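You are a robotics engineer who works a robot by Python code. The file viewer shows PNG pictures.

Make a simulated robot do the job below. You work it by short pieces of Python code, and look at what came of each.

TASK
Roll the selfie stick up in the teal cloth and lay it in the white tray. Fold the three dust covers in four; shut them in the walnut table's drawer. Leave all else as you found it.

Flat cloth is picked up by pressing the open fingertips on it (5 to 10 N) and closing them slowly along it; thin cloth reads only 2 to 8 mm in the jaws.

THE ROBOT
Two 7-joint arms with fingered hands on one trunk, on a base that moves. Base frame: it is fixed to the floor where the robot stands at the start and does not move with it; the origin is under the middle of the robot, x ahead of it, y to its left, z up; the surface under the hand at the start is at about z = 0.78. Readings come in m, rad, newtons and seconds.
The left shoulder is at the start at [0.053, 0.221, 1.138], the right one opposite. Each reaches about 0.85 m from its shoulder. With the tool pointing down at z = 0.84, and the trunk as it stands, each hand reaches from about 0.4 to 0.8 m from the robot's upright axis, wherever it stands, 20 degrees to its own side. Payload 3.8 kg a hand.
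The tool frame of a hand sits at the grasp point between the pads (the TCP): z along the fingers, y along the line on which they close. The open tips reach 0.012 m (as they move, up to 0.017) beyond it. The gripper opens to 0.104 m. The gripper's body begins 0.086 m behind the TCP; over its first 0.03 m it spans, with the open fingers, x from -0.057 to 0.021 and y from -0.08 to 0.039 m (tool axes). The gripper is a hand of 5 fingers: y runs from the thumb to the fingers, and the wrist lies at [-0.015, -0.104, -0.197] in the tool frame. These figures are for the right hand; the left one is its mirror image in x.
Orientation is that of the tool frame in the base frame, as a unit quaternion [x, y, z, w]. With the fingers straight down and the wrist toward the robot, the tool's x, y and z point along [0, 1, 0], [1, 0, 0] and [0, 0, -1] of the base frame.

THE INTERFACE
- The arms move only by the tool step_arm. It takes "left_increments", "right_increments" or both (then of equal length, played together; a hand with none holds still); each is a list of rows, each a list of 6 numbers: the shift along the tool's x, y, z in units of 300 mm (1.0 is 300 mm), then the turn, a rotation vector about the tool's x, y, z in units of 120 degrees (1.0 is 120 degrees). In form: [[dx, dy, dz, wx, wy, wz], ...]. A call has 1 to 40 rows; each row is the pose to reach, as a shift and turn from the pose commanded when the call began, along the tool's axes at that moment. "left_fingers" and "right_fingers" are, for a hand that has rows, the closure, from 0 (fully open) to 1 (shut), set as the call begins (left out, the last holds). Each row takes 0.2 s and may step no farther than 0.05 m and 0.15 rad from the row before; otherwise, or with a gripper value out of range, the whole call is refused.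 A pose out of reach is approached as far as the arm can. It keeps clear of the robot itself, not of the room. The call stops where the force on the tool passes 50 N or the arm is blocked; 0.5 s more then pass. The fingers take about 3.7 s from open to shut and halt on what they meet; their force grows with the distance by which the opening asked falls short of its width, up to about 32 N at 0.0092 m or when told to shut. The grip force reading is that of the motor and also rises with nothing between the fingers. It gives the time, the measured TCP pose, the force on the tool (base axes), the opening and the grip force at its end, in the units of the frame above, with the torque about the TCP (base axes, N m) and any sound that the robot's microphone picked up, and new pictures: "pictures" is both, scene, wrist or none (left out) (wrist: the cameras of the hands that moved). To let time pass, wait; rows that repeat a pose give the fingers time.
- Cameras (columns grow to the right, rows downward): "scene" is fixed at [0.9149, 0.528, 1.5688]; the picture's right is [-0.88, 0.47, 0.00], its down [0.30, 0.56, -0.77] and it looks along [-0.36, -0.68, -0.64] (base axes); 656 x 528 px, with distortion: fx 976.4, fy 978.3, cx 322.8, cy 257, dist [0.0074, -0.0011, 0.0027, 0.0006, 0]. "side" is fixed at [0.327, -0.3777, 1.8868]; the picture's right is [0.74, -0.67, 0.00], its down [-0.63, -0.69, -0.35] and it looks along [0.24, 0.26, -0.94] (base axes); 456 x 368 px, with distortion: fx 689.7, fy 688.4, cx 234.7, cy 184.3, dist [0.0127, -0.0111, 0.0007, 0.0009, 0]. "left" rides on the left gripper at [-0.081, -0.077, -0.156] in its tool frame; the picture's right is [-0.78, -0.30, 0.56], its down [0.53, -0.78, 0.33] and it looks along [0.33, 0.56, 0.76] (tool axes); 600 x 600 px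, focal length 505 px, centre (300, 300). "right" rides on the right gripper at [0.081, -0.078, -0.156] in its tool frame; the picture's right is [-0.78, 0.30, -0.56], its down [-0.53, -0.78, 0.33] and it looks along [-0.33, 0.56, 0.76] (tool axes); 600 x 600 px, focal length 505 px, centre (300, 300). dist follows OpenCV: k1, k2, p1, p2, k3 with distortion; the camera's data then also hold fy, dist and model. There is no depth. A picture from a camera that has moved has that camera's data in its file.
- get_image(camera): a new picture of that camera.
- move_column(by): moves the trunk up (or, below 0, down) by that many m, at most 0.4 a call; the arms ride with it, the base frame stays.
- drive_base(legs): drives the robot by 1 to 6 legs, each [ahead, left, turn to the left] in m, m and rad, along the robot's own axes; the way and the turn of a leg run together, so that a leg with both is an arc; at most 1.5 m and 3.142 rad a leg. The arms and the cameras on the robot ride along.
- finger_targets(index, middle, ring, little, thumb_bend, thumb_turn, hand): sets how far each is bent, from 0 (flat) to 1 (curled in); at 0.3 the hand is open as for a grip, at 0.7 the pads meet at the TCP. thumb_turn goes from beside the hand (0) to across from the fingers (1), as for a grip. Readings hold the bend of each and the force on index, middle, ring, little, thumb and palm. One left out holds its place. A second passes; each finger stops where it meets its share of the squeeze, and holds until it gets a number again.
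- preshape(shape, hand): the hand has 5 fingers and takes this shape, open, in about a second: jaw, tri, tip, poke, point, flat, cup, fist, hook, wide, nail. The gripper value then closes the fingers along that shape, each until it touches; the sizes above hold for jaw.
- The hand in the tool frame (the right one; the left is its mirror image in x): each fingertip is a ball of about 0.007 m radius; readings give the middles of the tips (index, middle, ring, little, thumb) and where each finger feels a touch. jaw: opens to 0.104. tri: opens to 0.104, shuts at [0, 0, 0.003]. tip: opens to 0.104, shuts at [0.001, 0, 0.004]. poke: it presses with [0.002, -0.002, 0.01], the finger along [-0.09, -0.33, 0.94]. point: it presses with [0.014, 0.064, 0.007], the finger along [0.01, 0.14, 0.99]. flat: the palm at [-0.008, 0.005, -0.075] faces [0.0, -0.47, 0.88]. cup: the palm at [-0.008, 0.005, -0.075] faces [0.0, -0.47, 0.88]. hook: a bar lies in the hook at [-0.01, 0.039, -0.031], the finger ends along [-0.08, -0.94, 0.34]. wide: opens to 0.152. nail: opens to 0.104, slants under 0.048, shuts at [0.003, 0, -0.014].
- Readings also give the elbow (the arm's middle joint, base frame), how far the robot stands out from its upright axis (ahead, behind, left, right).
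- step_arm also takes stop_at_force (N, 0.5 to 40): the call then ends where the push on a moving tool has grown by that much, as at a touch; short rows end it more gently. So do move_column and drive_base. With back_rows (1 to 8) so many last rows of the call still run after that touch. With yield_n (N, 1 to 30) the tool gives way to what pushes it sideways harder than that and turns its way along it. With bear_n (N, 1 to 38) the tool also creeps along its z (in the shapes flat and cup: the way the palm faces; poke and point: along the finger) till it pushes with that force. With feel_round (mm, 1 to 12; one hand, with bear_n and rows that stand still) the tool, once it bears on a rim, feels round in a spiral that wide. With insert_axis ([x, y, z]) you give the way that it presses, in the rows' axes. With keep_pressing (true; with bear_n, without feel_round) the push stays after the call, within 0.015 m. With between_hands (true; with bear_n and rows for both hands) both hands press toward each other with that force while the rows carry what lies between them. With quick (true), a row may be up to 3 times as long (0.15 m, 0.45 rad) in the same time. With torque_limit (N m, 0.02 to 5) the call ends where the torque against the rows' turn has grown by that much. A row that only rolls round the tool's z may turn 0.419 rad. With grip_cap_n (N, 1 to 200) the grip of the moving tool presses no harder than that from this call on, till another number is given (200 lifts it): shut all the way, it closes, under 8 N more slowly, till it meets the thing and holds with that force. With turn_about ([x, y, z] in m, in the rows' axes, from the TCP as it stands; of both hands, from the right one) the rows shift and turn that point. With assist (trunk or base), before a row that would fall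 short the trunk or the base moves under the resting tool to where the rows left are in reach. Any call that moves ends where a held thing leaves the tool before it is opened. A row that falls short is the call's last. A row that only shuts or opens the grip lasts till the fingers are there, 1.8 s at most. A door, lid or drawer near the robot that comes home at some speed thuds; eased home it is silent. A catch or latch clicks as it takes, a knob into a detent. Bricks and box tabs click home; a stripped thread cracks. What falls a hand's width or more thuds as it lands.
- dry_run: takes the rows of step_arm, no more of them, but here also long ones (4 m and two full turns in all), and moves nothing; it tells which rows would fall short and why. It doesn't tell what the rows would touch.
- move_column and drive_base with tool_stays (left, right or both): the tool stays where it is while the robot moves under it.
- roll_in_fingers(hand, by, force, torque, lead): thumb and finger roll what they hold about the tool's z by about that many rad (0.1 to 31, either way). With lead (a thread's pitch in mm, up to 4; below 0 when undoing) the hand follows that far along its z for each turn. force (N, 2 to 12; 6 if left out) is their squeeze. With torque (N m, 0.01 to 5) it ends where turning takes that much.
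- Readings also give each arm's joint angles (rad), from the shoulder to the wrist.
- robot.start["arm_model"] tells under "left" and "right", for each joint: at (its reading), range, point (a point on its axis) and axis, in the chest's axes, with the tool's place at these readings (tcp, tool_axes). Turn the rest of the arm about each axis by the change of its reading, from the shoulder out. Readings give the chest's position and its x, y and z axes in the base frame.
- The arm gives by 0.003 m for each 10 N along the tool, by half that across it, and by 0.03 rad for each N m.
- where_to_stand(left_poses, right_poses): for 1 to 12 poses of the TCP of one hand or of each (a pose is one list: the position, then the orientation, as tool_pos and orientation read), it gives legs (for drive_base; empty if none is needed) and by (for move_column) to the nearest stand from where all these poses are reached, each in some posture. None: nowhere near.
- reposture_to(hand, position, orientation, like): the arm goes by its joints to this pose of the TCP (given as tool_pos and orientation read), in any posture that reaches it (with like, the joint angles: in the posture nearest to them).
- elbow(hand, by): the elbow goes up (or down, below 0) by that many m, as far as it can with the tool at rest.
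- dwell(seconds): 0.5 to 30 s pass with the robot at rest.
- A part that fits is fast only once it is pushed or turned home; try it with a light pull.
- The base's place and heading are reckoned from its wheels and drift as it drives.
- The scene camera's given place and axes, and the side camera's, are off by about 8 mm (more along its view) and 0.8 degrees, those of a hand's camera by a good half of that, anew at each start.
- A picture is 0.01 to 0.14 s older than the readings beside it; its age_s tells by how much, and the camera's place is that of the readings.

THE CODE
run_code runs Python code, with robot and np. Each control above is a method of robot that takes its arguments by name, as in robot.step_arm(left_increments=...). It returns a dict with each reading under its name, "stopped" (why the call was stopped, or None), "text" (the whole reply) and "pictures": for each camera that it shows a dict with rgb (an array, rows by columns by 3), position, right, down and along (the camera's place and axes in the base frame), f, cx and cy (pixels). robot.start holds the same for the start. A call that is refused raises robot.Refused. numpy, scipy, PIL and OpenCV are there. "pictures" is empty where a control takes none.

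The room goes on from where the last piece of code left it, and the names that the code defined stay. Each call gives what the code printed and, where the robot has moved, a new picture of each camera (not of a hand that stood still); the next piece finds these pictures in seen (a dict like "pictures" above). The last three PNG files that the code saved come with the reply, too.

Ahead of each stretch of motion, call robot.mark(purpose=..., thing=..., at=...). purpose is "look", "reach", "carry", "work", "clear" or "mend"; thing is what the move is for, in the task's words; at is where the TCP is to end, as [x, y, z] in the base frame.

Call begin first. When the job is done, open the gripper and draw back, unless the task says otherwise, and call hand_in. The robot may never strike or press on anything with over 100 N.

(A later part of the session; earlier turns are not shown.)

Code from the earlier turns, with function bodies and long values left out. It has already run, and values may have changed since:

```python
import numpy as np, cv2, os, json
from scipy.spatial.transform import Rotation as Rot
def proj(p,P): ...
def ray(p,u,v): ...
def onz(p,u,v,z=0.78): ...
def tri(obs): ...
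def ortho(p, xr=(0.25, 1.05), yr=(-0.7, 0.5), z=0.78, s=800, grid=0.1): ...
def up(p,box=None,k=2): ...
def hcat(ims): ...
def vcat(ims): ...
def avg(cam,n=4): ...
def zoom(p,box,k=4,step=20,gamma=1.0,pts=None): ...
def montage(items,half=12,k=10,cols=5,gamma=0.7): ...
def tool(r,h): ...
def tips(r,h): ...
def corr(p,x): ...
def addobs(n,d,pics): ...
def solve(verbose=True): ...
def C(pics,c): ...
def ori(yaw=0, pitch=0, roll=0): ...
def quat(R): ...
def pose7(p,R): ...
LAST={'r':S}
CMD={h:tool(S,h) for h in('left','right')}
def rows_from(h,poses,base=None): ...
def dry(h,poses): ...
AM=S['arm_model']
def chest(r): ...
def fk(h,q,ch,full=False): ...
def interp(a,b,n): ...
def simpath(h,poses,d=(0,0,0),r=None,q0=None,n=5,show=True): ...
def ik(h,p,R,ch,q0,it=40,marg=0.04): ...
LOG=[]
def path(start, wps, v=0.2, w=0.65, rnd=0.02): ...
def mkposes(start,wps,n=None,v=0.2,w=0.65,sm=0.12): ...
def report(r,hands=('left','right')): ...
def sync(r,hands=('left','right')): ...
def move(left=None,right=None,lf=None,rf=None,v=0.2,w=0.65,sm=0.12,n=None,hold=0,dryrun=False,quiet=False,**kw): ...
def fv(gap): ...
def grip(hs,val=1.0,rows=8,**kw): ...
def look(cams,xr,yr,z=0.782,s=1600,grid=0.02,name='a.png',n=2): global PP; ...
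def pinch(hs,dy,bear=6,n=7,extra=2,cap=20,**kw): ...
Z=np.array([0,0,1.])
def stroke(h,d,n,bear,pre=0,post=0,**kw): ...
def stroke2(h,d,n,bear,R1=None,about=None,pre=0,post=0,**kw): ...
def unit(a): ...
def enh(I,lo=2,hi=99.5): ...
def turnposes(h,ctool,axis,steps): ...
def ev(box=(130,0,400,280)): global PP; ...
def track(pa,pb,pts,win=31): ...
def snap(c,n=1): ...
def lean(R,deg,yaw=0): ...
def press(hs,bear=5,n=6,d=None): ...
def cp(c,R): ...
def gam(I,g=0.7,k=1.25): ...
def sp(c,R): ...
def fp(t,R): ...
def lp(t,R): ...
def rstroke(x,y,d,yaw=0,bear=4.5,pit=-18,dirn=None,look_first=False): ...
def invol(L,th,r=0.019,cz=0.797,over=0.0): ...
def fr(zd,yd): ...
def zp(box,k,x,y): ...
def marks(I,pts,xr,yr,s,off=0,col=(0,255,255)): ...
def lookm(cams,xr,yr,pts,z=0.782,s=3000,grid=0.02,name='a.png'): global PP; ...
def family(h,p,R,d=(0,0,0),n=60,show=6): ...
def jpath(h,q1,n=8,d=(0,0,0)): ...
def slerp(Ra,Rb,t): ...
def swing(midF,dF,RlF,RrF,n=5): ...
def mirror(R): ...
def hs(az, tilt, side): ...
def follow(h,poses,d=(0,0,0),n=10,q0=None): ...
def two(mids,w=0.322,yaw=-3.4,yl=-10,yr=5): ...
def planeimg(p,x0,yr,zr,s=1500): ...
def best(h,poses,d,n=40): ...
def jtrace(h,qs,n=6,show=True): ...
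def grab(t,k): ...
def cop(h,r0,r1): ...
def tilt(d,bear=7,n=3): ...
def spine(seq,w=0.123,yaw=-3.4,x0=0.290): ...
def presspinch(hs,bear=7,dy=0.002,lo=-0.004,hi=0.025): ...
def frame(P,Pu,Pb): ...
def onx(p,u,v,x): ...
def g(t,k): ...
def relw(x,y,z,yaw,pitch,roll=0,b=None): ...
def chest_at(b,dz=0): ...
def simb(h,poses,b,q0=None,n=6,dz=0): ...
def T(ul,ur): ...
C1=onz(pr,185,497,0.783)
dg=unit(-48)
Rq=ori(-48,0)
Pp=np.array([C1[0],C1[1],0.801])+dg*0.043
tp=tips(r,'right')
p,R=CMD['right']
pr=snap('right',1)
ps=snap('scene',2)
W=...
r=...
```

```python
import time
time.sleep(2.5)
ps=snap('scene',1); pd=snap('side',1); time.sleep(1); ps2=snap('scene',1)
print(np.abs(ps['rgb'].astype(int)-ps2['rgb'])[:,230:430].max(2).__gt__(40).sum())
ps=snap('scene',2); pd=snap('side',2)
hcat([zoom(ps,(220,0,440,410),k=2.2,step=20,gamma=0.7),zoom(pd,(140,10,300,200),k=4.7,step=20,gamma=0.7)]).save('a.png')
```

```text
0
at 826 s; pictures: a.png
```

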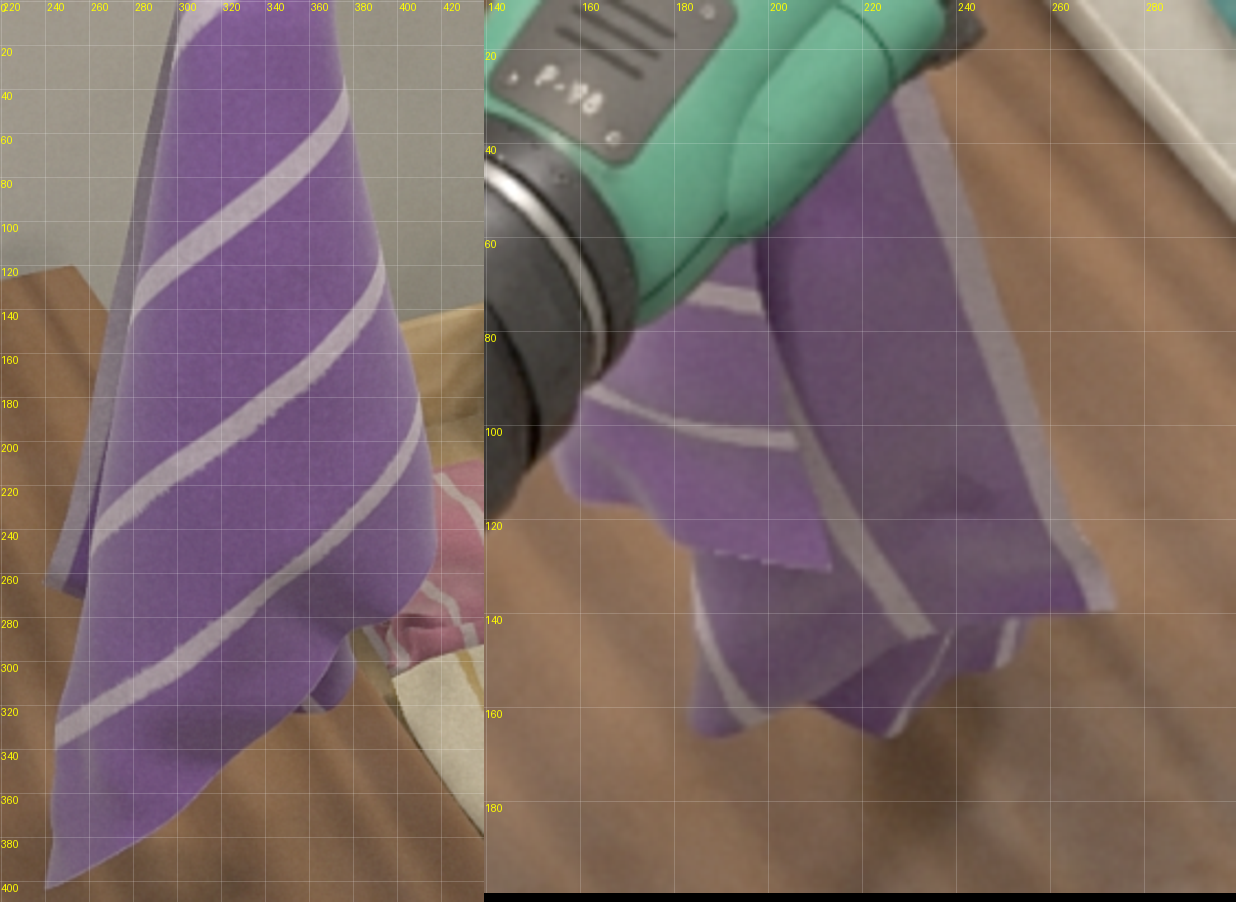

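```python
A,e=tri([(ps,240,264),(pd,274,139)]); print('A',A.round(3),e)
D,e=tri([(ps,240,403),(pd,254,141)]); print('D?',D.round(3),e)
print('holder',CMD['right'][0])
# points along side rays with their scene projections
for nm,uv in [('s1end',(236,145)),('C',(213.5,130)),('fold',(185,166)),('up',(245,60))]:
    print(nm,[(onz(pd,*uv,z).round(3),proj(ps,onz(pd,*uv,z)).round(0)) for z in ((0.92,0.96,1.0,1.04) if nm!='up' else (1.1,1.15,1.2))])
for i,t in enumerate(LOG):
    c=g(t,'clock')
    if c and 680<float(c)<722:
        def e_(h):
            R=Rot.from_quat(eval(g(t,h+'_orientation'))).as_matrix(); return R[:,2].round(2),R[:,1].round(2)
        print(i,c,'L',g(t,'left_tool_pos'),*e_('left'),g(t,'left_joint angles'),'R',g(t,'right_tool_pos'),*e_('right'),g(t,'right_joint angles'),g(t,'robot x, y, heading'))
```

```text
A [ 0.643 -0.107  0.97 ] [0.9885284577029426, 0.6284339307294077]
D? [ 0.666 -0.053  0.843] [4.907644904550635, 2.900270804992969]
holder [ 0.5936 -0.0338  1.2756]
s1end [(array([ 0.612, -0.062,  0.92 ]), array([291., 323.])), (array([ 0.6  , -0.075,  0.96 ]), array([296., 279.])), (array([ 0.588, -0.088,  1.   ]), array([301., 234.])), (array([ 0.576, -0.101,  1.04 ]), array([307., 187.]))]
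C [(array([ 0.603, -0.021,  0.92 ]), array([320., 348.])), (array([ 0.591, -0.035,  0.96 ]), array([324., 302.])), (array([ 0.58, -0.05,  1.  ]), array([329., 255.])), (array([ 0.568, -0.065,  1.04 ]), array([333., 207.]))]
fold [(array([ 0.532, -0.037,  0.92 ]), array([378., 313.])), (array([ 0.523, -0.051,  0.96 ]), array([380., 270.])), (array([ 0.515, -0.065,  1.   ]), array([383., 226.])), (array([ 0.506, -0.08 ,  1.04 ]), array([386., 180.]))]
up [(array([ 0.647, -0.039,  1.1  ]), array([264., 191.])), (array([ 0.626, -0.061,  1.15 ]), array([275., 117.])), (array([ 0.605, -0.083,  1.2  ]), array([286.,  42.]))]
249 682.7 L [0.3915, 0.1188, 0.9207] [ 0.22 -0.21 -0.95] [ 0.67 -0.68  0.3 ] [1.168, 1.269, -1.203, 2.313, 0.983, -0.653, 0.442] R [0.6318, -0.3623, 0.794] [-0.  0. -1.] [ 0.99 -0.16 -0.  ] [1.082, 0.442, -0.431, 0.771, 0.552, -0.979, 0.089] [-0.0679, 0.0288, -0.044]
250 684.0 L [0.3926, 0.1182, 0.9204] [ 0.22 -0.21 -0.95] [ 0.67 -0.68  0.3 ] [1.168, 1.269, -1.203, 2.314, 0.983, -0.653, 0.442] R [0.6275, -0.3436, 0.8331] [-0.01  0.   -1.  ] [ 0.99 -0.16 -0.01] [1.065, 0.468, -0.429, 0.951, 0.527, -1.117, 0.171] [-0.068, 0.0288, -0.044]
251 688.1 L [0.47, 0.0705, 0.9599] [ 0.58 -0.69 -0.42] [ 0.77  0.64 -0.  ] [0.581, 0.724, -0.784, 2.272, -0.112, -1.155, 2.283] R [0.5617, -0.1397, 1.2535] [ 0.58  0.31 -0.75] [0.79 0.   0.61] [1.299, 0.414, -0.307, 1.768, 0.607, -1.372, 0.501] [-0.0679, 0.0288, -0.044]
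252 695.1 L [0.485, 0.0653, 0.9551] [ 0.4  -0.86 -0.31] [ 0.91  0.43 -0.  ] [0.585, 0.862, -0.761, 2.149, 0.059, -0.668, 2.269] R [0.5025, -0.1197, 1.2686] [ 0.11  0.6  -0.79] [0.09 0.79 0.61] [1.593, 0.304, -0.148, 1.002, 1.648, -1.744, -0.763] [-0.0679, 0.0288, -0.044]
253 697.7 L [0.5464, -0.0299, 0.9459] [ 0.26 -0.93 -0.26] [0.95 0.21 0.21] [0.815, 0.564, -0.937, 1.691, -0.021, -0.281, 2.105] R [0.502, -0.1194, 1.2691] [ 0.11  0.6  -0.79] [0.09 0.79 0.61] [1.593, 0.304, -0.148, 1.004, 1.648, -1.744, -0.759] [-0.068, 0.0288, -0.044]
254 699.6 L [0.5601, -0.0762, 0.9339] [ 0.26 -0.93 -0.26] [0.95 0.21 0.21] [0.829, 0.391, -0.937, 1.546, -0.072, -0.281, 2.063] R [0.5022, -0.1196, 1.269] [ 0.11  0.6  -0.79] [0.09 0.79 0.61] [1.593, 0.304, -0.148, 1.004, 1.648, -1.744, -0.759] [-0.0679, 0.0288, -0.042]
255 702.6 L [0.5603, -0.0763, 0.9338] [ 0.26 -0.93 -0.26] [0.95 0.21 0.21] [0.829, 0.391, -0.935, 1.545, -0.072, -0.279, 2.063] R [0.5022, -0.1195, 1.2687] [ 0.11  0.6  -0.79] [0.09 0.79 0.61] [1.593, 0.304, -0.148, 1.004, 1.648, -1.744, -0.759] [-0.0679, 0.0288, -0.044]
256 707.9 L [0.5277, 0.1669, 1.1653] [ 0.63 -0.13 -0.77] [ 0.75 -0.16  0.64] [1.724, 1.103, -1.223, 2.124, 0.674, -1.011, 1.054] R [0.514, -0.1673, 1.1592] [ 0.45  0.19 -0.87] [0.3  0.89 0.35] [1.227, 0.527, -0.213, 1.604, 1.333, -1.56, -0.717] [-0.0679, 0.0288, -0.044]
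257 717.4 L [0.7301, 0.3631, 0.9346] [ 0.59 -0.1  -0.8 ] [ 0.79 -0.14  0.6 ] [1.419, 0.56, -1.374, 1.105, 0.297, -0.398, 1.093] R [0.6973, 0.0346, 0.9177] [ 0.57  0.2  -0.8 ] [0.34 0.82 0.45] [1.094, 0.267, -0.241, 0.864, 1.286, -0.953, -1.442] [-0.0644, 0.2018, 0.007]
258 720.5 L [0.5482, 0.361, 0.8248] [ 0.61 -0.11 -0.79] [ 0.78 -0.13  0.62] [0.894, 0.927, -1.229, 1.826, -0.391, -0.677, 1.585] R [0.5726, 0.0317, 0.8273] [ 0.49  0.16 -0.86] [0.34 0.87 0.36] [0.6, 0.438, -0.236, 1.464, 1.213, -0.969, -1.229] [-0.0644, 0.2018, 0.007]
at 826 s; pictures: none, as the robot has not moved
```

```python
print(np.array(AM['right']['range']).round(2))
H0=CMD['right'][0].copy(); off=A-H0
res=[]
for yaw in (100,115,130):
  for pitch in (-50,-38,-22):
    for pos in [(0.50,0.05,1.26),(0.46,0.10,1.26),(0.53,0.12,1.26),(0.46,0.02,1.25)]:
        P=np.array(pos)
        poses=[((H0+P)/2,ori((15+yaw)/2,(pitch-38)/2)),(P,ori(yaw,pitch))]
        q,me,mg,pts=follow('right',poses,n=8)
        res.append((yaw,pitch,pos,round(me,3),round(mg,2),q.round(2),pts[3].round(2),pts[5].round(2)))
for x in res:
    if x[3]<0.004: print(x)
```

```text
[[-1.15  2.97]
 [-0.4   2.57]
 [-2.57  2.57]
 [ 0.03  2.51]
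 [-2.86  2.86]
 [-2.01  2.01]
 [-3.    3.  ]]
(100, -50, (0.5, 0.05, 1.26), np.float64(0.0), np.float64(0.32), array([ 1.3 ,  0.54, -0.13,  1.4 ,  2.23, -1.69, -0.64]), array([ 0.34, -0.16,  1.06]), array([ 0.55, -0.16,  1.31]))
(100, -50, (0.46, 0.1, 1.26), np.float64(0.0), np.float64(0.44), array([ 1.2 ,  0.49, -0.1 ,  1.66,  2.17, -1.57, -0.51]), array([ 0.33, -0.14,  1.03]), array([ 0.51, -0.11,  1.31]))
(100, -50, (0.53, 0.12, 1.26), np.float64(0.0), np.float64(0.4), array([ 1.36,  0.4 , -0.23,  1.33,  2.12, -1.61, -0.68]), array([ 0.36, -0.12,  1.07]), array([ 0.58, -0.09,  1.31]))
(100, -50, (0.46, 0.02, 1.25), np.float64(0.0), np.float64(0.3), array([ 1.17,  0.62, -0.02,  1.55,  2.3 , -1.7 , -0.58]), array([ 0.31, -0.18,  1.04]), array([ 0.51, -0.19,  1.3 ]))
(100, -38, (0.5, 0.05, 1.26), np.float64(0.0), np.float64(0.26), array([ 1.47,  0.64, -0.35,  1.34,  2.25, -1.75, -0.67]), array([ 0.33, -0.17,  1.1 ]), array([ 0.55, -0.15,  1.35]))
(100, -38, (0.46, 0.1, 1.26), np.float64(0.0), np.float64(0.38), array([ 1.38,  0.59, -0.29,  1.59,  2.2 , -1.63, -0.52]), array([ 0.34, -0.16,  1.08]), array([ 0.51, -0.1 ,  1.35]))
(100, -38, (0.53, 0.12, 1.26), np.float64(0.0), np.float64(0.34), array([ 1.53,  0.47, -0.42,  1.26,  2.13, -1.67, -0.69]), array([ 0.36, -0.13,  1.11]), array([ 0.58, -0.08,  1.35]))
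(100, -38, (0.46, 0.02, 1.25), np.float64(0.0), np.float64(0.25), array([ 1.34,  0.74, -0.23,  1.51,  2.32, -1.76, -0.61]), array([ 0.31, -0.2 ,  1.08]), array([ 0.51, -0.18,  1.34]))
(100, -22, (0.5, 0.05, 1.26), np.float64(0.0), np.float64(0.19), array([ 1.74,  0.7 , -0.68,  1.27,  2.26, -1.82, -0.72]), array([ 0.33, -0.18,  1.16]), array([ 0.54, -0.12,  1.4 ]))
(100, -22, (0.46, 0.1, 1.26), np.float64(0.0), np.float64(0.29), array([ 1.65,  0.67, -0.59,  1.51,  2.23, -1.71, -0.54]), array([ 0.33, -0.18,  1.14]), array([ 0.5 , -0.07,  1.4 ]))
(100, -22, (0.53, 0.12, 1.26), np.float64(0.0), np.float64(0.25), array([ 1.78,  0.51, -0.72,  1.16,  2.15, -1.75, -0.72]), array([ 0.36, -0.13,  1.17]), array([ 0.57, -0.05,  1.4 ]))
(100, -22, (0.46, 0.02, 1.25), np.float64(0.0), np.float64(0.19), array([ 1.63,  0.84, -0.58,  1.45,  2.33, -1.82, -0.66]), array([ 0.3 , -0.21,  1.14]), array([ 0.5 , -0.15,  1.39]))
(115, -50, (0.5, 0.05, 1.26), np.float64(0.0), np.float64(0.12), array([ 1.45,  0.47, -0.27,  1.13,  2.38, -1.89, -0.75]), array([ 0.36, -0.13,  1.09]), array([ 0.61, -0.14,  1.31]))
(115, -50, (0.46, 0.1, 1.26), np.float64(0.0), np.float64(0.26), array([ 1.32,  0.41, -0.2 ,  1.43,  2.33, -1.75, -0.62]), array([ 0.35, -0.12,  1.06]), array([ 0.57, -0.09,  1.31]))
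(115, -50, (0.53, 0.12, 1.26), np.float64(0.0), np.float64(0.17), array([ 1.52,  0.32, -0.33,  1.01,  2.27, -1.83, -0.83]), array([ 0.37, -0.09,  1.11]), array([ 0.64, -0.07,  1.31]))
(115, -50, (0.46, 0.02, 1.25), np.float64(0.0), np.float64(0.13), array([ 1.31,  0.55, -0.16,  1.33,  2.45, -1.88, -0.66]), array([ 0.34, -0.16,  1.06]), array([ 0.57, -0.17,  1.3 ]))
(115, -38, (0.5, 0.05, 1.26), np.float64(0.0), np.float64(0.06), array([ 1.61,  0.55, -0.5 ,  1.08,  2.4 , -1.94, -0.83]), array([ 0.35, -0.15,  1.13]), array([ 0.6 , -0.13,  1.35]))
(115, -38, (0.46, 0.1, 1.26), np.float64(0.0), np.float64(0.21), array([ 1.48,  0.5 , -0.39,  1.37,  2.35, -1.8 , -0.67]), array([ 0.35, -0.14,  1.1 ]), array([ 0.56, -0.08,  1.35]))
(115, -38, (0.53, 0.12, 1.26), np.float64(0.0), np.float64(0.12), array([ 1.68,  0.37, -0.54,  0.94,  2.28, -1.89, -0.88]), array([ 0.37, -0.1 ,  1.15]), array([ 0.63, -0.06,  1.35]))
(115, -38, (0.46, 0.02, 1.25), np.float64(0.0), np.float64(0.08), array([ 1.47,  0.66, -0.39,  1.3 ,  2.47, -1.93, -0.74]), array([ 0.33, -0.18,  1.11]), array([ 0.56, -0.16,  1.34]))
(115, -22, (0.5, 0.05, 1.26), np.float64(0.0), np.float64(0.04), array([ 1.89,  0.63, -0.92,  1.05,  2.46, -1.97, -0.96]), array([ 0.34, -0.16,  1.2 ]), array([ 0.59, -0.1 ,  1.4 ]))
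(115, -22, (0.46, 0.1, 1.26), np.float64(0.0), np.float64(0.14), array([ 1.73,  0.58, -0.69,  1.32,  2.36, -1.86, -0.74]), array([ 0.35, -0.15,  1.16]), array([ 0.55, -0.05,  1.4 ]))
(115, -22, (0.53, 0.12, 1.26), np.float64(0.0), np.float64(0.06), array([ 1.89,  0.39, -0.83,  0.88,  2.29, -1.95, -0.96]), array([ 0.37, -0.1 ,  1.2 ]), array([ 0.62, -0.03,  1.4 ]))
(115, -22, (0.46, 0.02, 1.25), np.float64(0.0), np.float64(0.05), array([ 1.76,  0.77, -0.77,  1.28,  2.49, -1.96, -0.86]), array([ 0.32, -0.2 ,  1.17]), array([ 0.55, -0.13,  1.39]))
(130, -50, (0.46, 0.1, 1.26), np.float64(0.0), np.float64(0.07), array([ 1.44,  0.33, -0.3 ,  1.19,  2.47, -1.94, -0.71]), array([ 0.37, -0.09,  1.09]), array([ 0.61, -0.06,  1.31]))
(130, -38, (0.46, 0.1, 1.26), np.float64(0.0), np.float64(0.04), array([ 1.62,  0.45, -0.58,  1.15,  2.54, -1.97, -0.83]), array([ 0.37, -0.12,  1.13]), array([ 0.6 , -0.05,  1.35]))
(130, -22, (0.46, 0.1, 1.26), np.float64(0.0), np.float64(0.04), array([ 1.95,  0.56, -1.06,  1.13,  2.65, -1.97, -1.04]), array([ 0.35, -0.14,  1.21]), array([ 0.58, -0.02,  1.4 ]))
at 826 s; pictures: none, as the robot has not moved
```

```python
H1=np.array([0.50,0.06,1.268])
WR_=[((H0+H1)/2,ori(62,-39)),(H1,ori(112,-40))]
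Ap=H1+Rot.from_euler('z',97,degrees=True).apply(off)
Rl=hs(-108,18,1); Pl=Ap-Rl[:,2]*0.135
print(Ap.round(3),Pl.round(3))
WL=[(np.array([0.57,0.37,0.97]),slerp(CMD['left'][1],Rl,0.5)),(Pl,Rl)]
simpath('left',WL+[(Ap,hs(-117,15,1))]); simpath('right',WR_)
r=move(left=WL,right=WR_,dryrun=True,w=0.5)
if 'every row is in reach' in r['text']:
    robot.mark(purpose='reach',thing='purple dust cover (second corner)',at=[float(x) for x in Ap])
    r=move(left=WL,right=WR_,lf=fv(0.034),w=0.5)
    time.sleep(2.5)
```

```text
[0.567 0.118 0.962] [0.607 0.24  1.004]
   left [0.57 0.37 0.97] err 0.000 0.00 (max 0.000 0.00) q [ 1.26  1.21 -1.16  1.81  2.1  -0.68 -0.07] elbow [0.21 0.7  1.09] wrist [0.5  0.55 1.09]
   left [0.607 0.24  1.004] err 0.000 0.00 (max 0.000 0.00) q [ 1.09  0.77 -0.94  1.56  2.13 -0.72  0.34] elbow [0.28 0.62 1.02] wrist [0.57 0.46 1.05]
   left [0.567 0.118 0.962] err 0.000 0.00 (max 0.000 0.00) q [ 0.96  0.44 -0.88  1.47  1.92 -0.76  0.34] elbow [0.3  0.54 0.96] wrist [0.56 0.34 1.  ]
   right [0.547 0.013 1.272] err 0.000 0.00 (max 0.000 0.00) q [ 1.29  0.73 -0.1   1.66  1.75 -1.48 -0.31] elbow [ 0.31 -0.2   1.07] wrist [ 0.46 -0.18  1.36]
   right [0.5   0.06  1.268] err 0.000 0.00 (max 0.000 0.00) q [ 1.57  0.51 -0.39  1.14  2.33 -1.89 -0.76] elbow [ 0.36 -0.14  1.12] wrist [ 0.59 -0.13  1.35]
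19 rows; every row is in reach
left 
t=830.4 stopped: None []
  left [0.6066 0.2392 1.0041] ypr [-18.1  -0.2 -72.3] F [-0.3, -0.4, -0.3] gap 0.0351 grip 0.2 ff [0.0, 0.0, 0.0, 0.1, 0.0, 0.1] q [ 1.28  0.84 -1.21  1.55  2.4  -0.61  0.2 ] elb [0.29 0.63 1.05]
  right [0.4996 0.06   1.2681] ypr [112.1 -40.2  -0.2] F [0.5, 0.3, -1.6] gap 0.0 grip 20.4 ff [0.1, 0.1, 0.0, 0.0, 0.0, 0.0] q [ 1.55  0.48 -0.33  1.14  2.28 -1.92 -0.73] elb [ 0.36 -0.13  1.12]
at 831 s; pictures: scene, right, left, side
```

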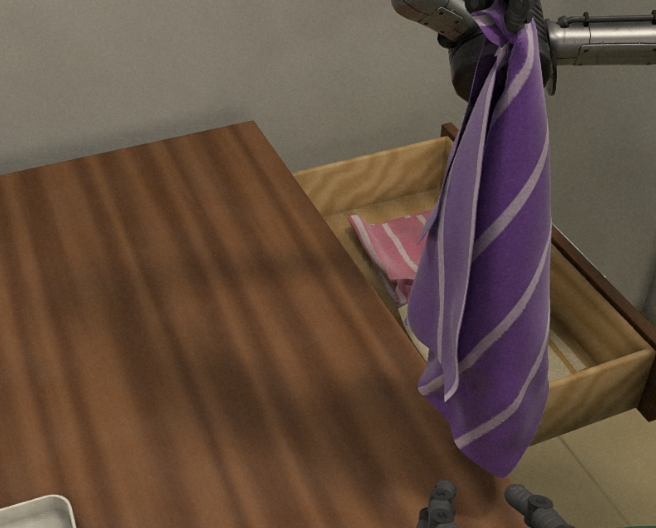

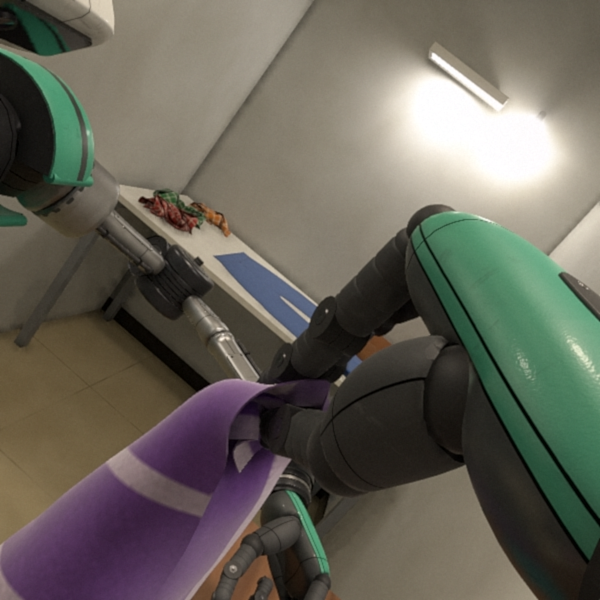

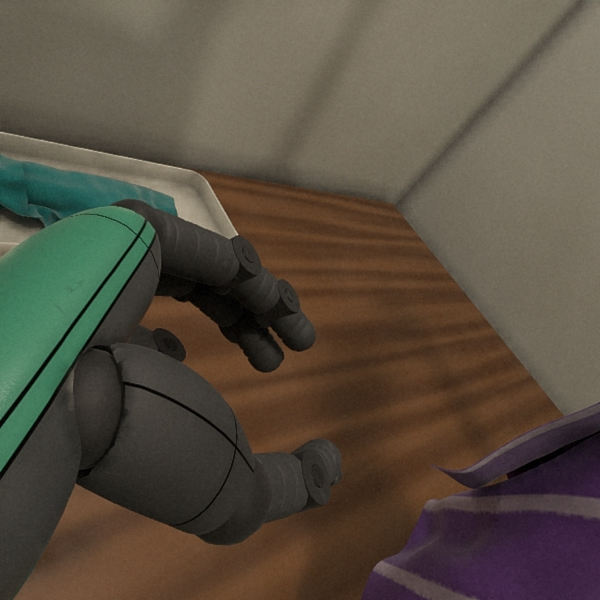

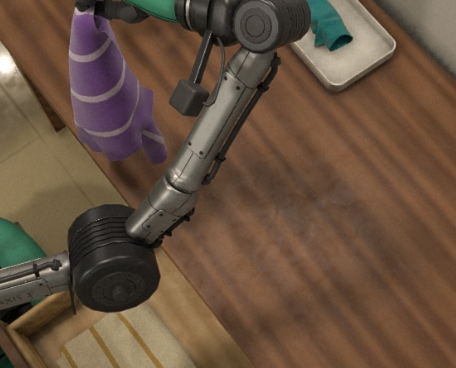

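```python
def settle(c='scene',mx=6):
    a=snap(c,1)
    for i in range(mx):
        time.sleep(1.0); b=snap(c,1); n=int((np.abs(a['rgb'].astype(int)-b['rgb']).max(2)>45).sum()); a=b
        if n<30: break
    print('settled',i,n)
settle()
ps=snap('scene',2); pl=snap('left',2); pd=snap('side',2)
hcat([zoom(ps,(390,150,570,500),k=2.6,step=20,gamma=0.7),zoom(pl,(340,360,600,600),k=3,step=20,gamma=0.6)]).save('a.png')
```

```text
settled 0 0
at 831 s; pictures: a.png
```

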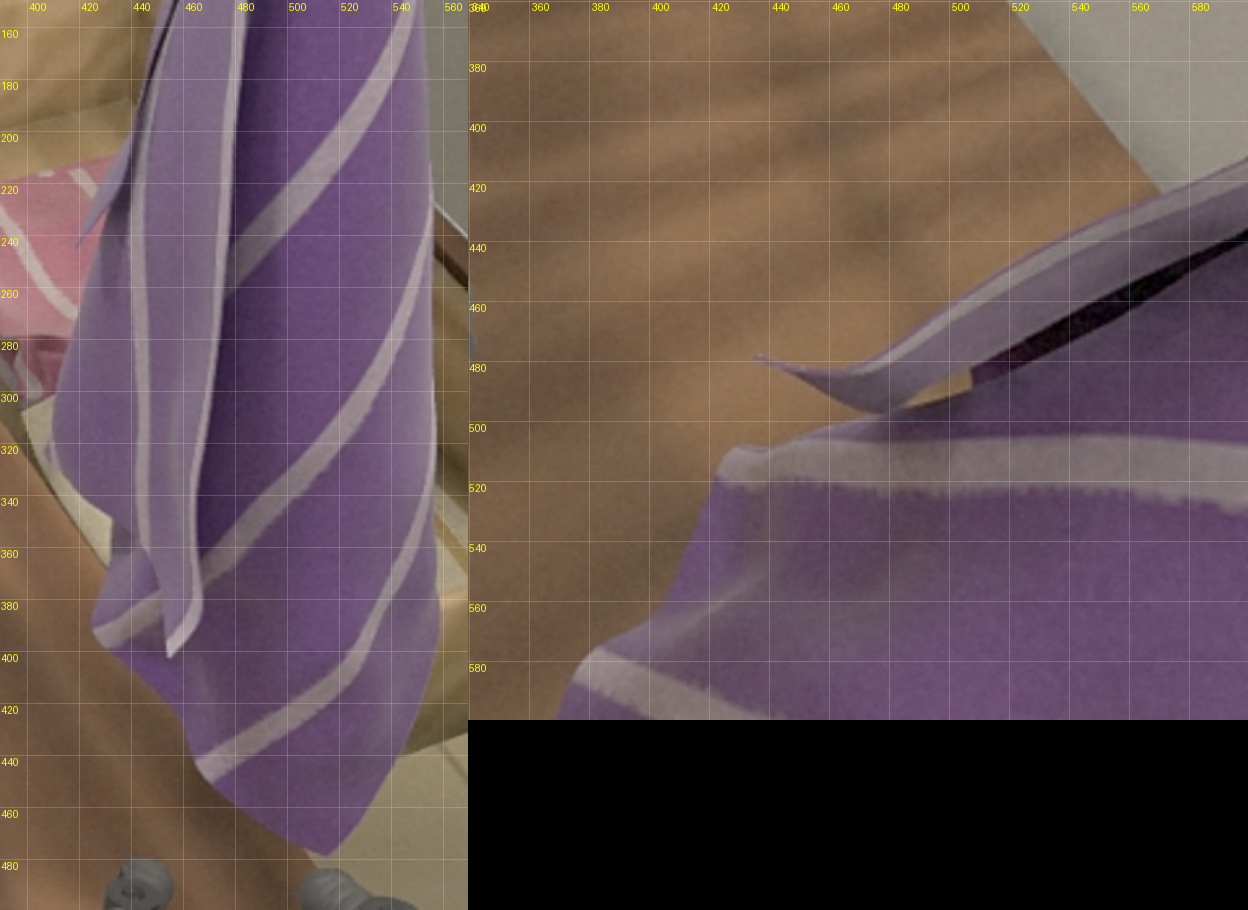

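```python
A,e=tri([(ps,454.5,402),(pl,435,478)]); print('A',A.round(4),e)
print('kink',tri([(ps,466,381),(pl,470,483)]))
for uv in [(466,340),(470,300),(473,270)]:
    print(uv,tri([(ps,*uv),(pl,560,425)]))
for uv in [(446,360),(443,350)]:
    print(uv,tri([(ps,*uv),(pl,478,497)]))
print('side proj',proj(pd,A))
print('fingertips in scene',[proj(ps,t).round(0) for t in tips(LAST['r'],'left')[[0,1,4]]])
print('fingertips in left',[proj(pl,t).round(0) for t in tips(LAST['r'],'left')[[0,1,4]]])
zoom(pd,(60,0,200,180),k=5,step=20,gamma=0.7,pts=[proj(pd,A)]).save('a.png')
```

```text
A [0.5491 0.1135 0.9501] [4.3147261632481815, 6.337343015419013]
kink (array([0.537 , 0.1088, 0.9648]), [4.539918913400265, 7.069529690893478])
(466, 340) (array([0.5443, 0.1124, 1.025 ]), [1.9454213413445371, 3.4896267560725813])
(470, 300) (array([0.5316, 0.0852, 1.0245]), [15.095475966073188, 25.95863224645931])
(473, 270) (array([0.5228, 0.0665, 1.0261]), [27.97984673200046, 47.00021403332889])
(446, 360) (array([0.5204, 0.0579, 0.9334]), [5.221891704515176, 7.509764898004907])
(443, 350) (array([0.5164, 0.0451, 0.9283]), [8.750670804557114, 12.356112324240229])
side proj [128.2115  83.0519]
fingertips in scene [array([457., 498.]), array([456., 519.]), array([526., 501.])]
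fingertips in left [array([312., 338.]), array([279., 358.]), array([334., 465.])]
at 831 s; pictures: a.png
```

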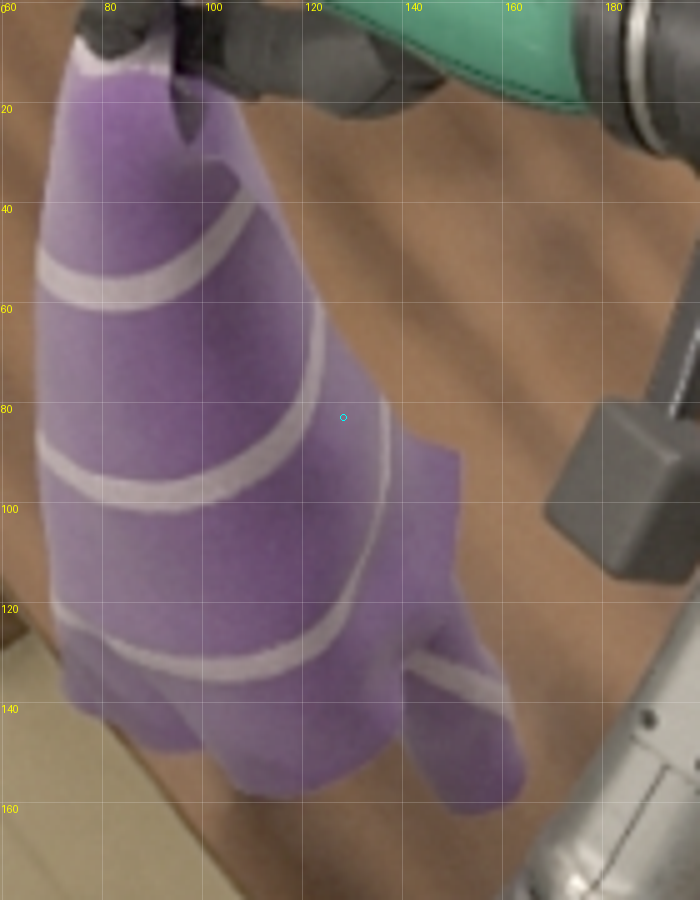

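```python
so=np.array([11,7])
A,e=tri([(ps,*(np.array([454.5,402])+so)),(pl,435,478)]); print('A',A.round(4),e)
K,e=tri([(ps,*(np.array([466,381])+so)),(pl,470,483)]); print('K',K.round(4),e)
U,e=tri([(ps,*(np.array([466,335])+so)),(pl,560,425)]); print('U',U.round(4),e)
B_,e=tri([(ps,*(np.array([446,360])+so)),(pl,478,497)]); print('B',B_.round(4),e)
Rl=hs(-110,20,1)
G=K+Rl[:,2]*0.010+Z*0.006
print('G',G.round(4))
Ppre=G-Rl[:,2]*0.06
r=move(left=[(Ppre,Rl)],v=0.1)
pl=snap('left',2); ps=snap('scene',2)
tp=tips(r,'left')
hcat([zoom(ps,(390,250,570,520),k=3,step=20,gamma=0.7,pts=[proj(ps,t)-so for t in tp[[0,1,4]]]),zoom(pl,(220,280,600,600),k=2.5,step=20,gamma=0.6,pts=[proj(pl,x) for x in (A,K,U,B_,G,CMD['left'][0])])]).save('a.png')
```

```text
A [0.5509 0.1307 0.9611] [3.519156332873575, 5.377497200189366]
K [0.5393 0.1262 0.9752] [4.2245638727679555, 6.8554724848874224]
U [0.544  0.1237 1.0306] [0.6449834413414165, 1.1726580771219313]
B [0.5237 0.0783 0.9457] [5.0370041957596765, 7.526257266876363]
G [0.5361 0.1174 0.9778]
t=833.2 stopped: None []
  left [0.5554 0.1704 0.9989] ypr [-19.8  -0.  -70.3] F [0.1, -0.4, 0.1] gap 0.0351 grip 0.0 ff [0.0, 0.0, 0.0, 0.0, 0.0, 0.0] q [ 1.38  0.82 -1.39  1.76  2.23 -0.4   0.41] elb [0.3  0.63 1.07]
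at 833 s; pictures: scene, left, side, a.png
```

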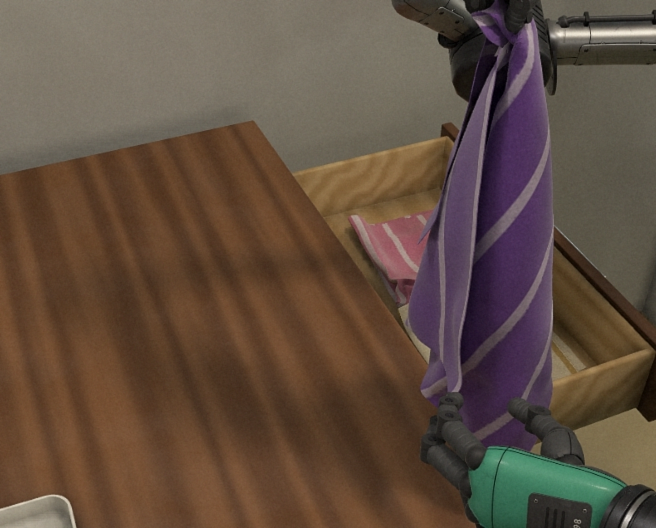

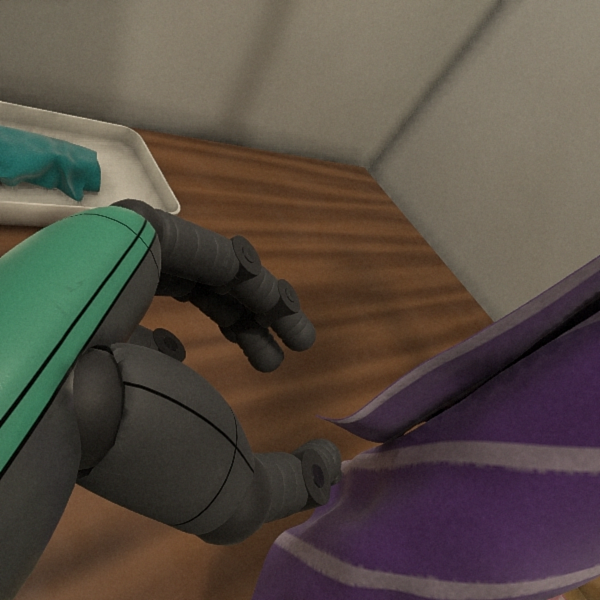

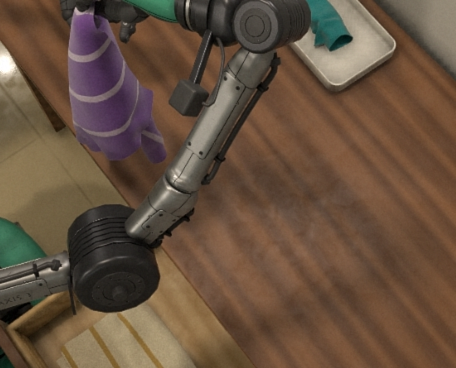

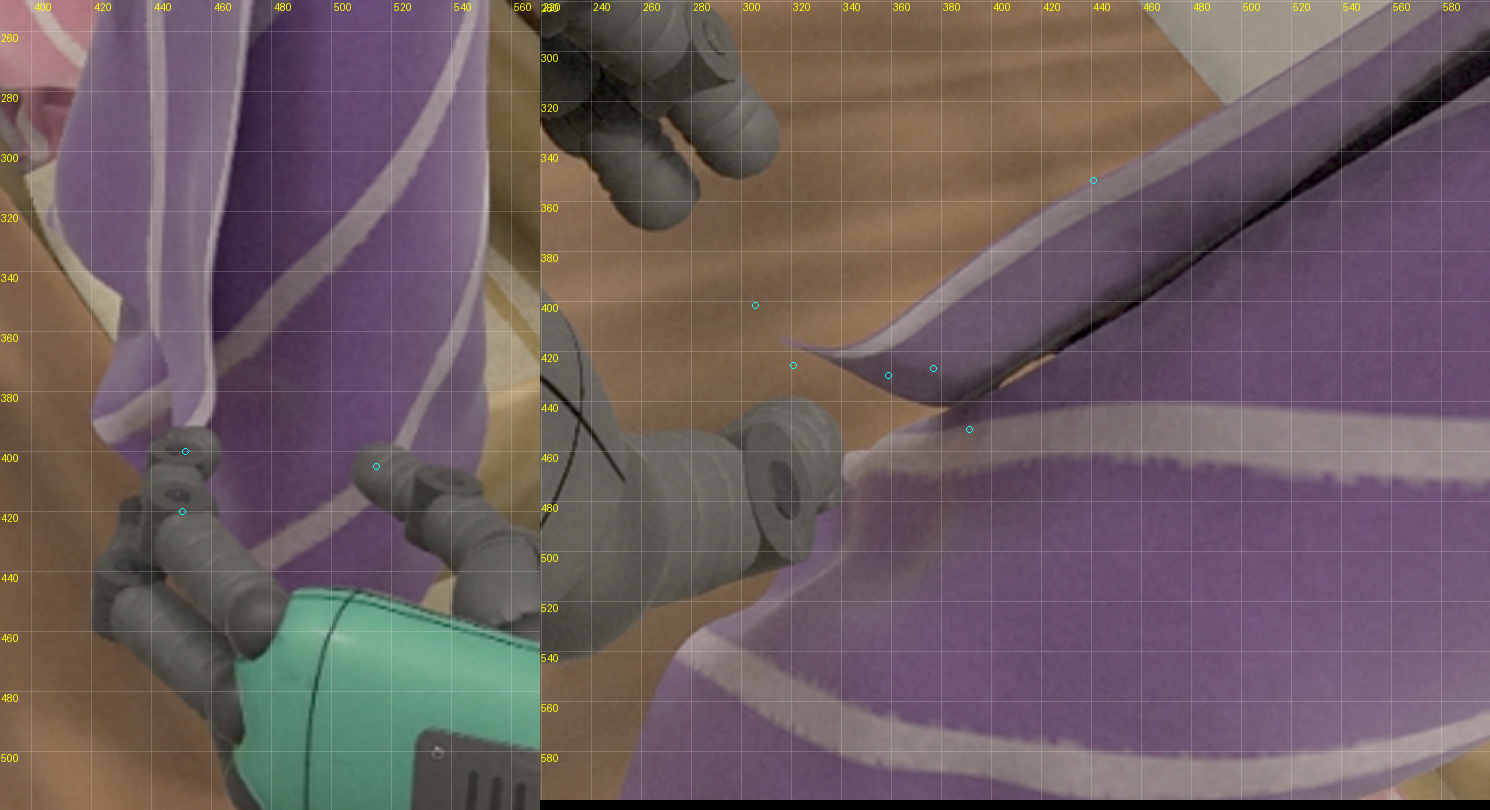

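```python
def curve_match(p1,uv,p2,poly,o=(0,0)):
    poly=np.array(poly,float)+o; best_=None
    for a,b in zip(poly[:-1],poly[1:]):
        for t in np.linspace(0,1,20):
            X,e=tri([(p1,*uv),(p2,*(a+(b-a)*t))])
            if best_ is None or sum(e)<best_[1]: best_=(X,sum(e))
    return best_[0].round(3),round(best_[1],1)
poly=[(424,394),(440,385),(462,370),(490,344),(520,315),(538,285),(548,250)]
G2=G+Rl[:,1]*0.007
for uv in [(345,466),(400,452),(460,450),(520,453),(595,459)]:
    X,e=curve_match(pl,uv,ps,poly,so); print(uv,X,e,'in tool at G2',(Rl.T@(X-G2)).round(3))
edge=[(457,392),(460,383),(459,350),(462,310),(466,270),(469,240)]
for uv in [(345,420),(380,395),(430,358),(520,302)]:
    X,e=curve_match(pl,uv,ps,edge,so); print('edge',uv,X,e,'in tool at G2',(Rl.T@(X-G2)).round(3))
print(tri([(ps,*(np.array([449,400])+so)),(pl,316,416)]))
```

```text
(345, 466) [0.532 0.068 0.901] 0.4 in tool at G2 [0.056 0.006 0.071]
(400, 452) [0.521 0.106 0.972] 0.9 in tool at G2 [ 0.    -0.017  0.017]
(460, 450) [0.509 0.119 1.007] 1.5 in tool at G2 [-0.03  -0.033 -0.003]
(520, 453) [0.498 0.127 1.032] 0.3 in tool at G2 [-0.052 -0.046 -0.015]
(595, 459) [0.485 0.125 1.052] 1.0 in tool at G2 [-0.073 -0.058 -0.016]
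edge (345, 420) [0.546 0.128 0.973] 0.1 in tool at G2 [ 0.009 -0.001 -0.011]
edge (380, 395) [0.546 0.125 0.995] 0.3 in tool at G2 [-0.013 -0.    -0.016]
edge (430, 358) [0.545 0.119 1.023] 0.4 in tool at G2 [-0.041  0.001 -0.02 ]
edge (520, 302) [0.541 0.111 1.063] 0.2 in tool at G2 [-0.082 -0.    -0.025]
(array([0.5548, 0.13  , 0.9645]), [3.4309686607385235, 5.705339670435276])
at 833 s; pictures: none, as the robot has not moved
```

```python
G3=G2+Rl[:,1]*0.003+Rl[:,0]*0.002
r=move(left=[(G3-Rl[:,2]*0.035,Rl,0.06),(G3,Rl,0.06)],v=0.06)
pl=snap('left',1); ps=snap('scene',2)
tp=tips(r,'left')
hcat([zoom(ps,(390,250,570,520),k=3,step=20,gamma=0.7),zoom(pl,(180,240,560,560),k=2.5,step=20,gamma=0.6)]).save('a.png')
```

```text
t=834.9 stopped: None []
  left [0.5455 0.115  0.9765] ypr [-19.9  -0.1 -70. ] F [0.1, -0.4, 0.2] gap 0.0351 grip 0.1 ff [0.1, 0.0, 0.1, 0.1, 0.0, 0.1] q [ 1.43  0.69 -1.51  1.74  2.1  -0.26  0.53] elb [0.32 0.6  1.07]
at 835 s; pictures: scene, left, side, a.png
```

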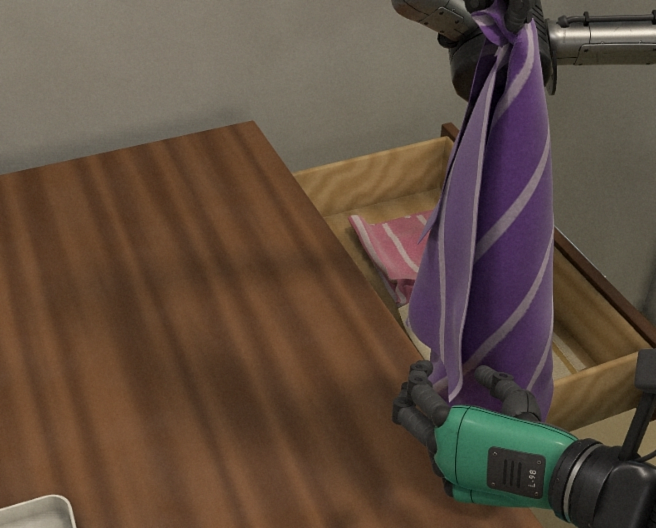

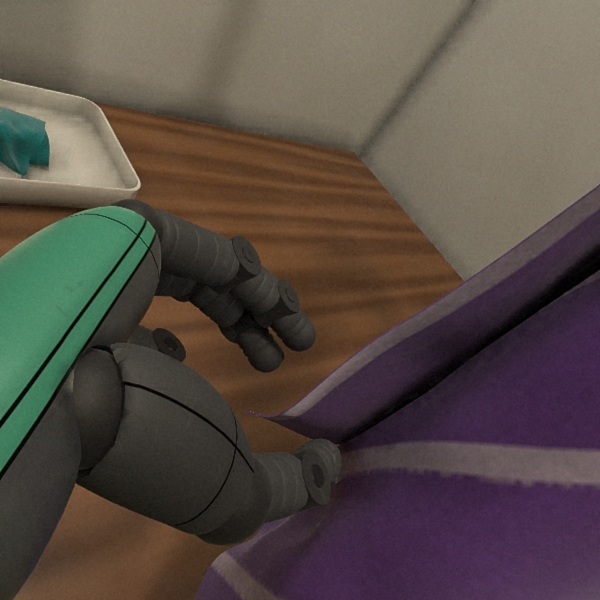

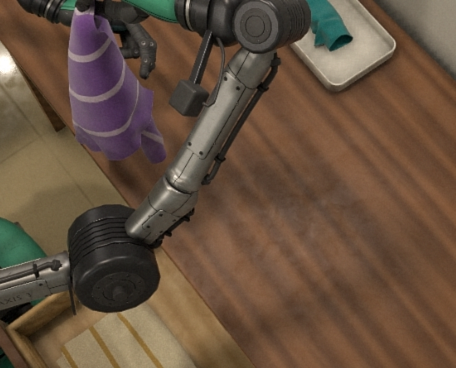

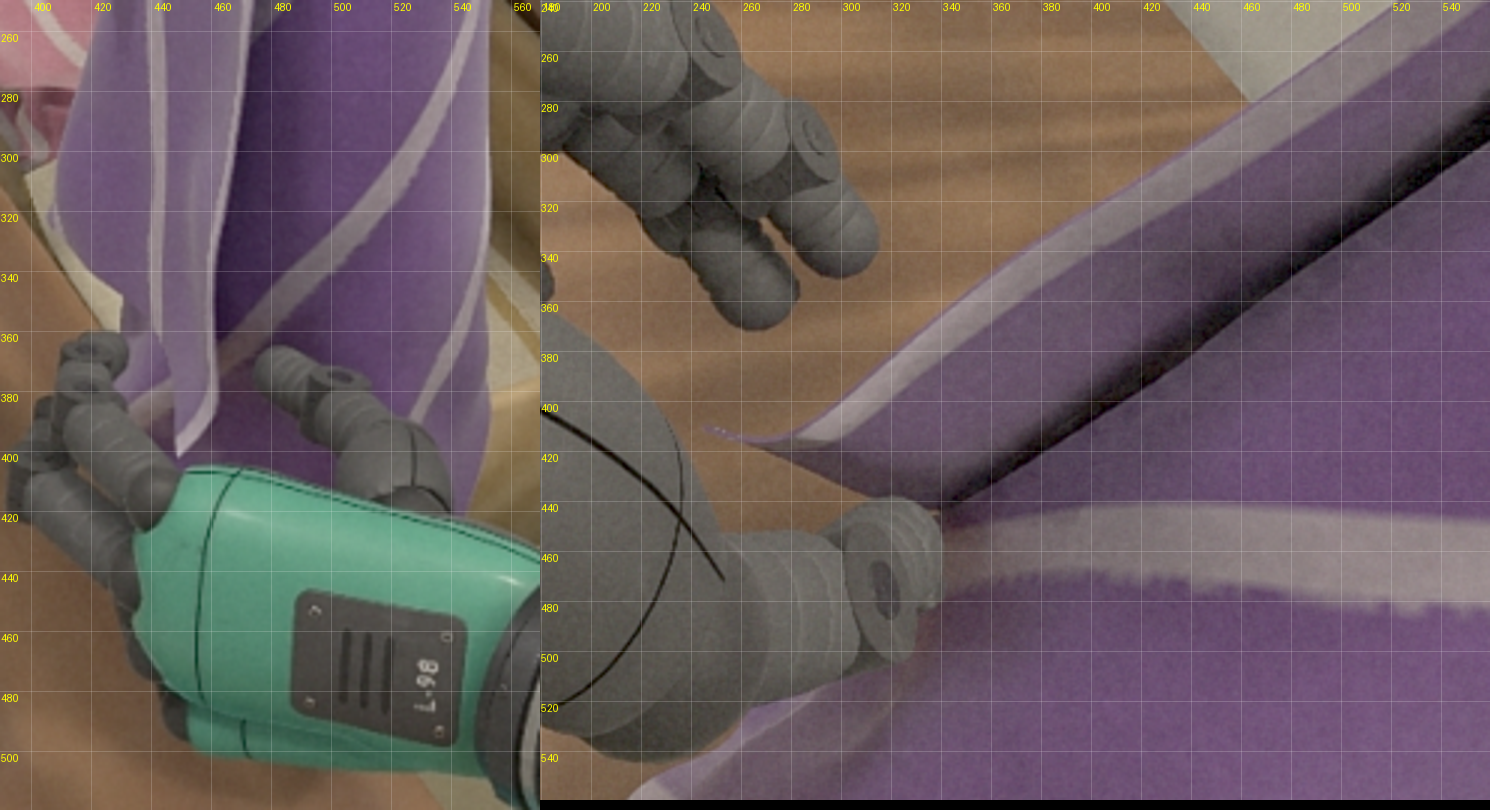

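```python
r=grip(['left'],1.0,rows=10,grip_cap_n=20)
print(r['left_fingertips'])
pl=snap('left',1); ps=snap('scene',2)
hcat([zoom(ps,(390,250,570,520),k=3,step=20,gamma=0.7),zoom(pl,(180,240,560,560),k=2.5,step=20,gamma=0.6)]).save('a.png')
```

```text
t=838.9 stopped: None []
  left [0.5454 0.1151 0.9766] ypr [-19.9  -0.1 -70. ] F [0.2, -0.5, 0.3] gap 0.0 grip 19.8 ff [0.0, 0.0, 0.1, 0.1, 0.0, 0.0] q [ 1.43  0.69 -1.51  1.74  2.1  -0.26  0.53] elb [0.32 0.6  1.07]
[[-0.0097, 0.0001, 0.0045], [0.0091, -0.0019, 0.004], [0.025, -0.0051, -0.0651], [0.0368, -0.0055, -0.0708], [-0.0011, -0.0074, 0.003]]
at 839 s; pictures: scene, left, side, a.png
```

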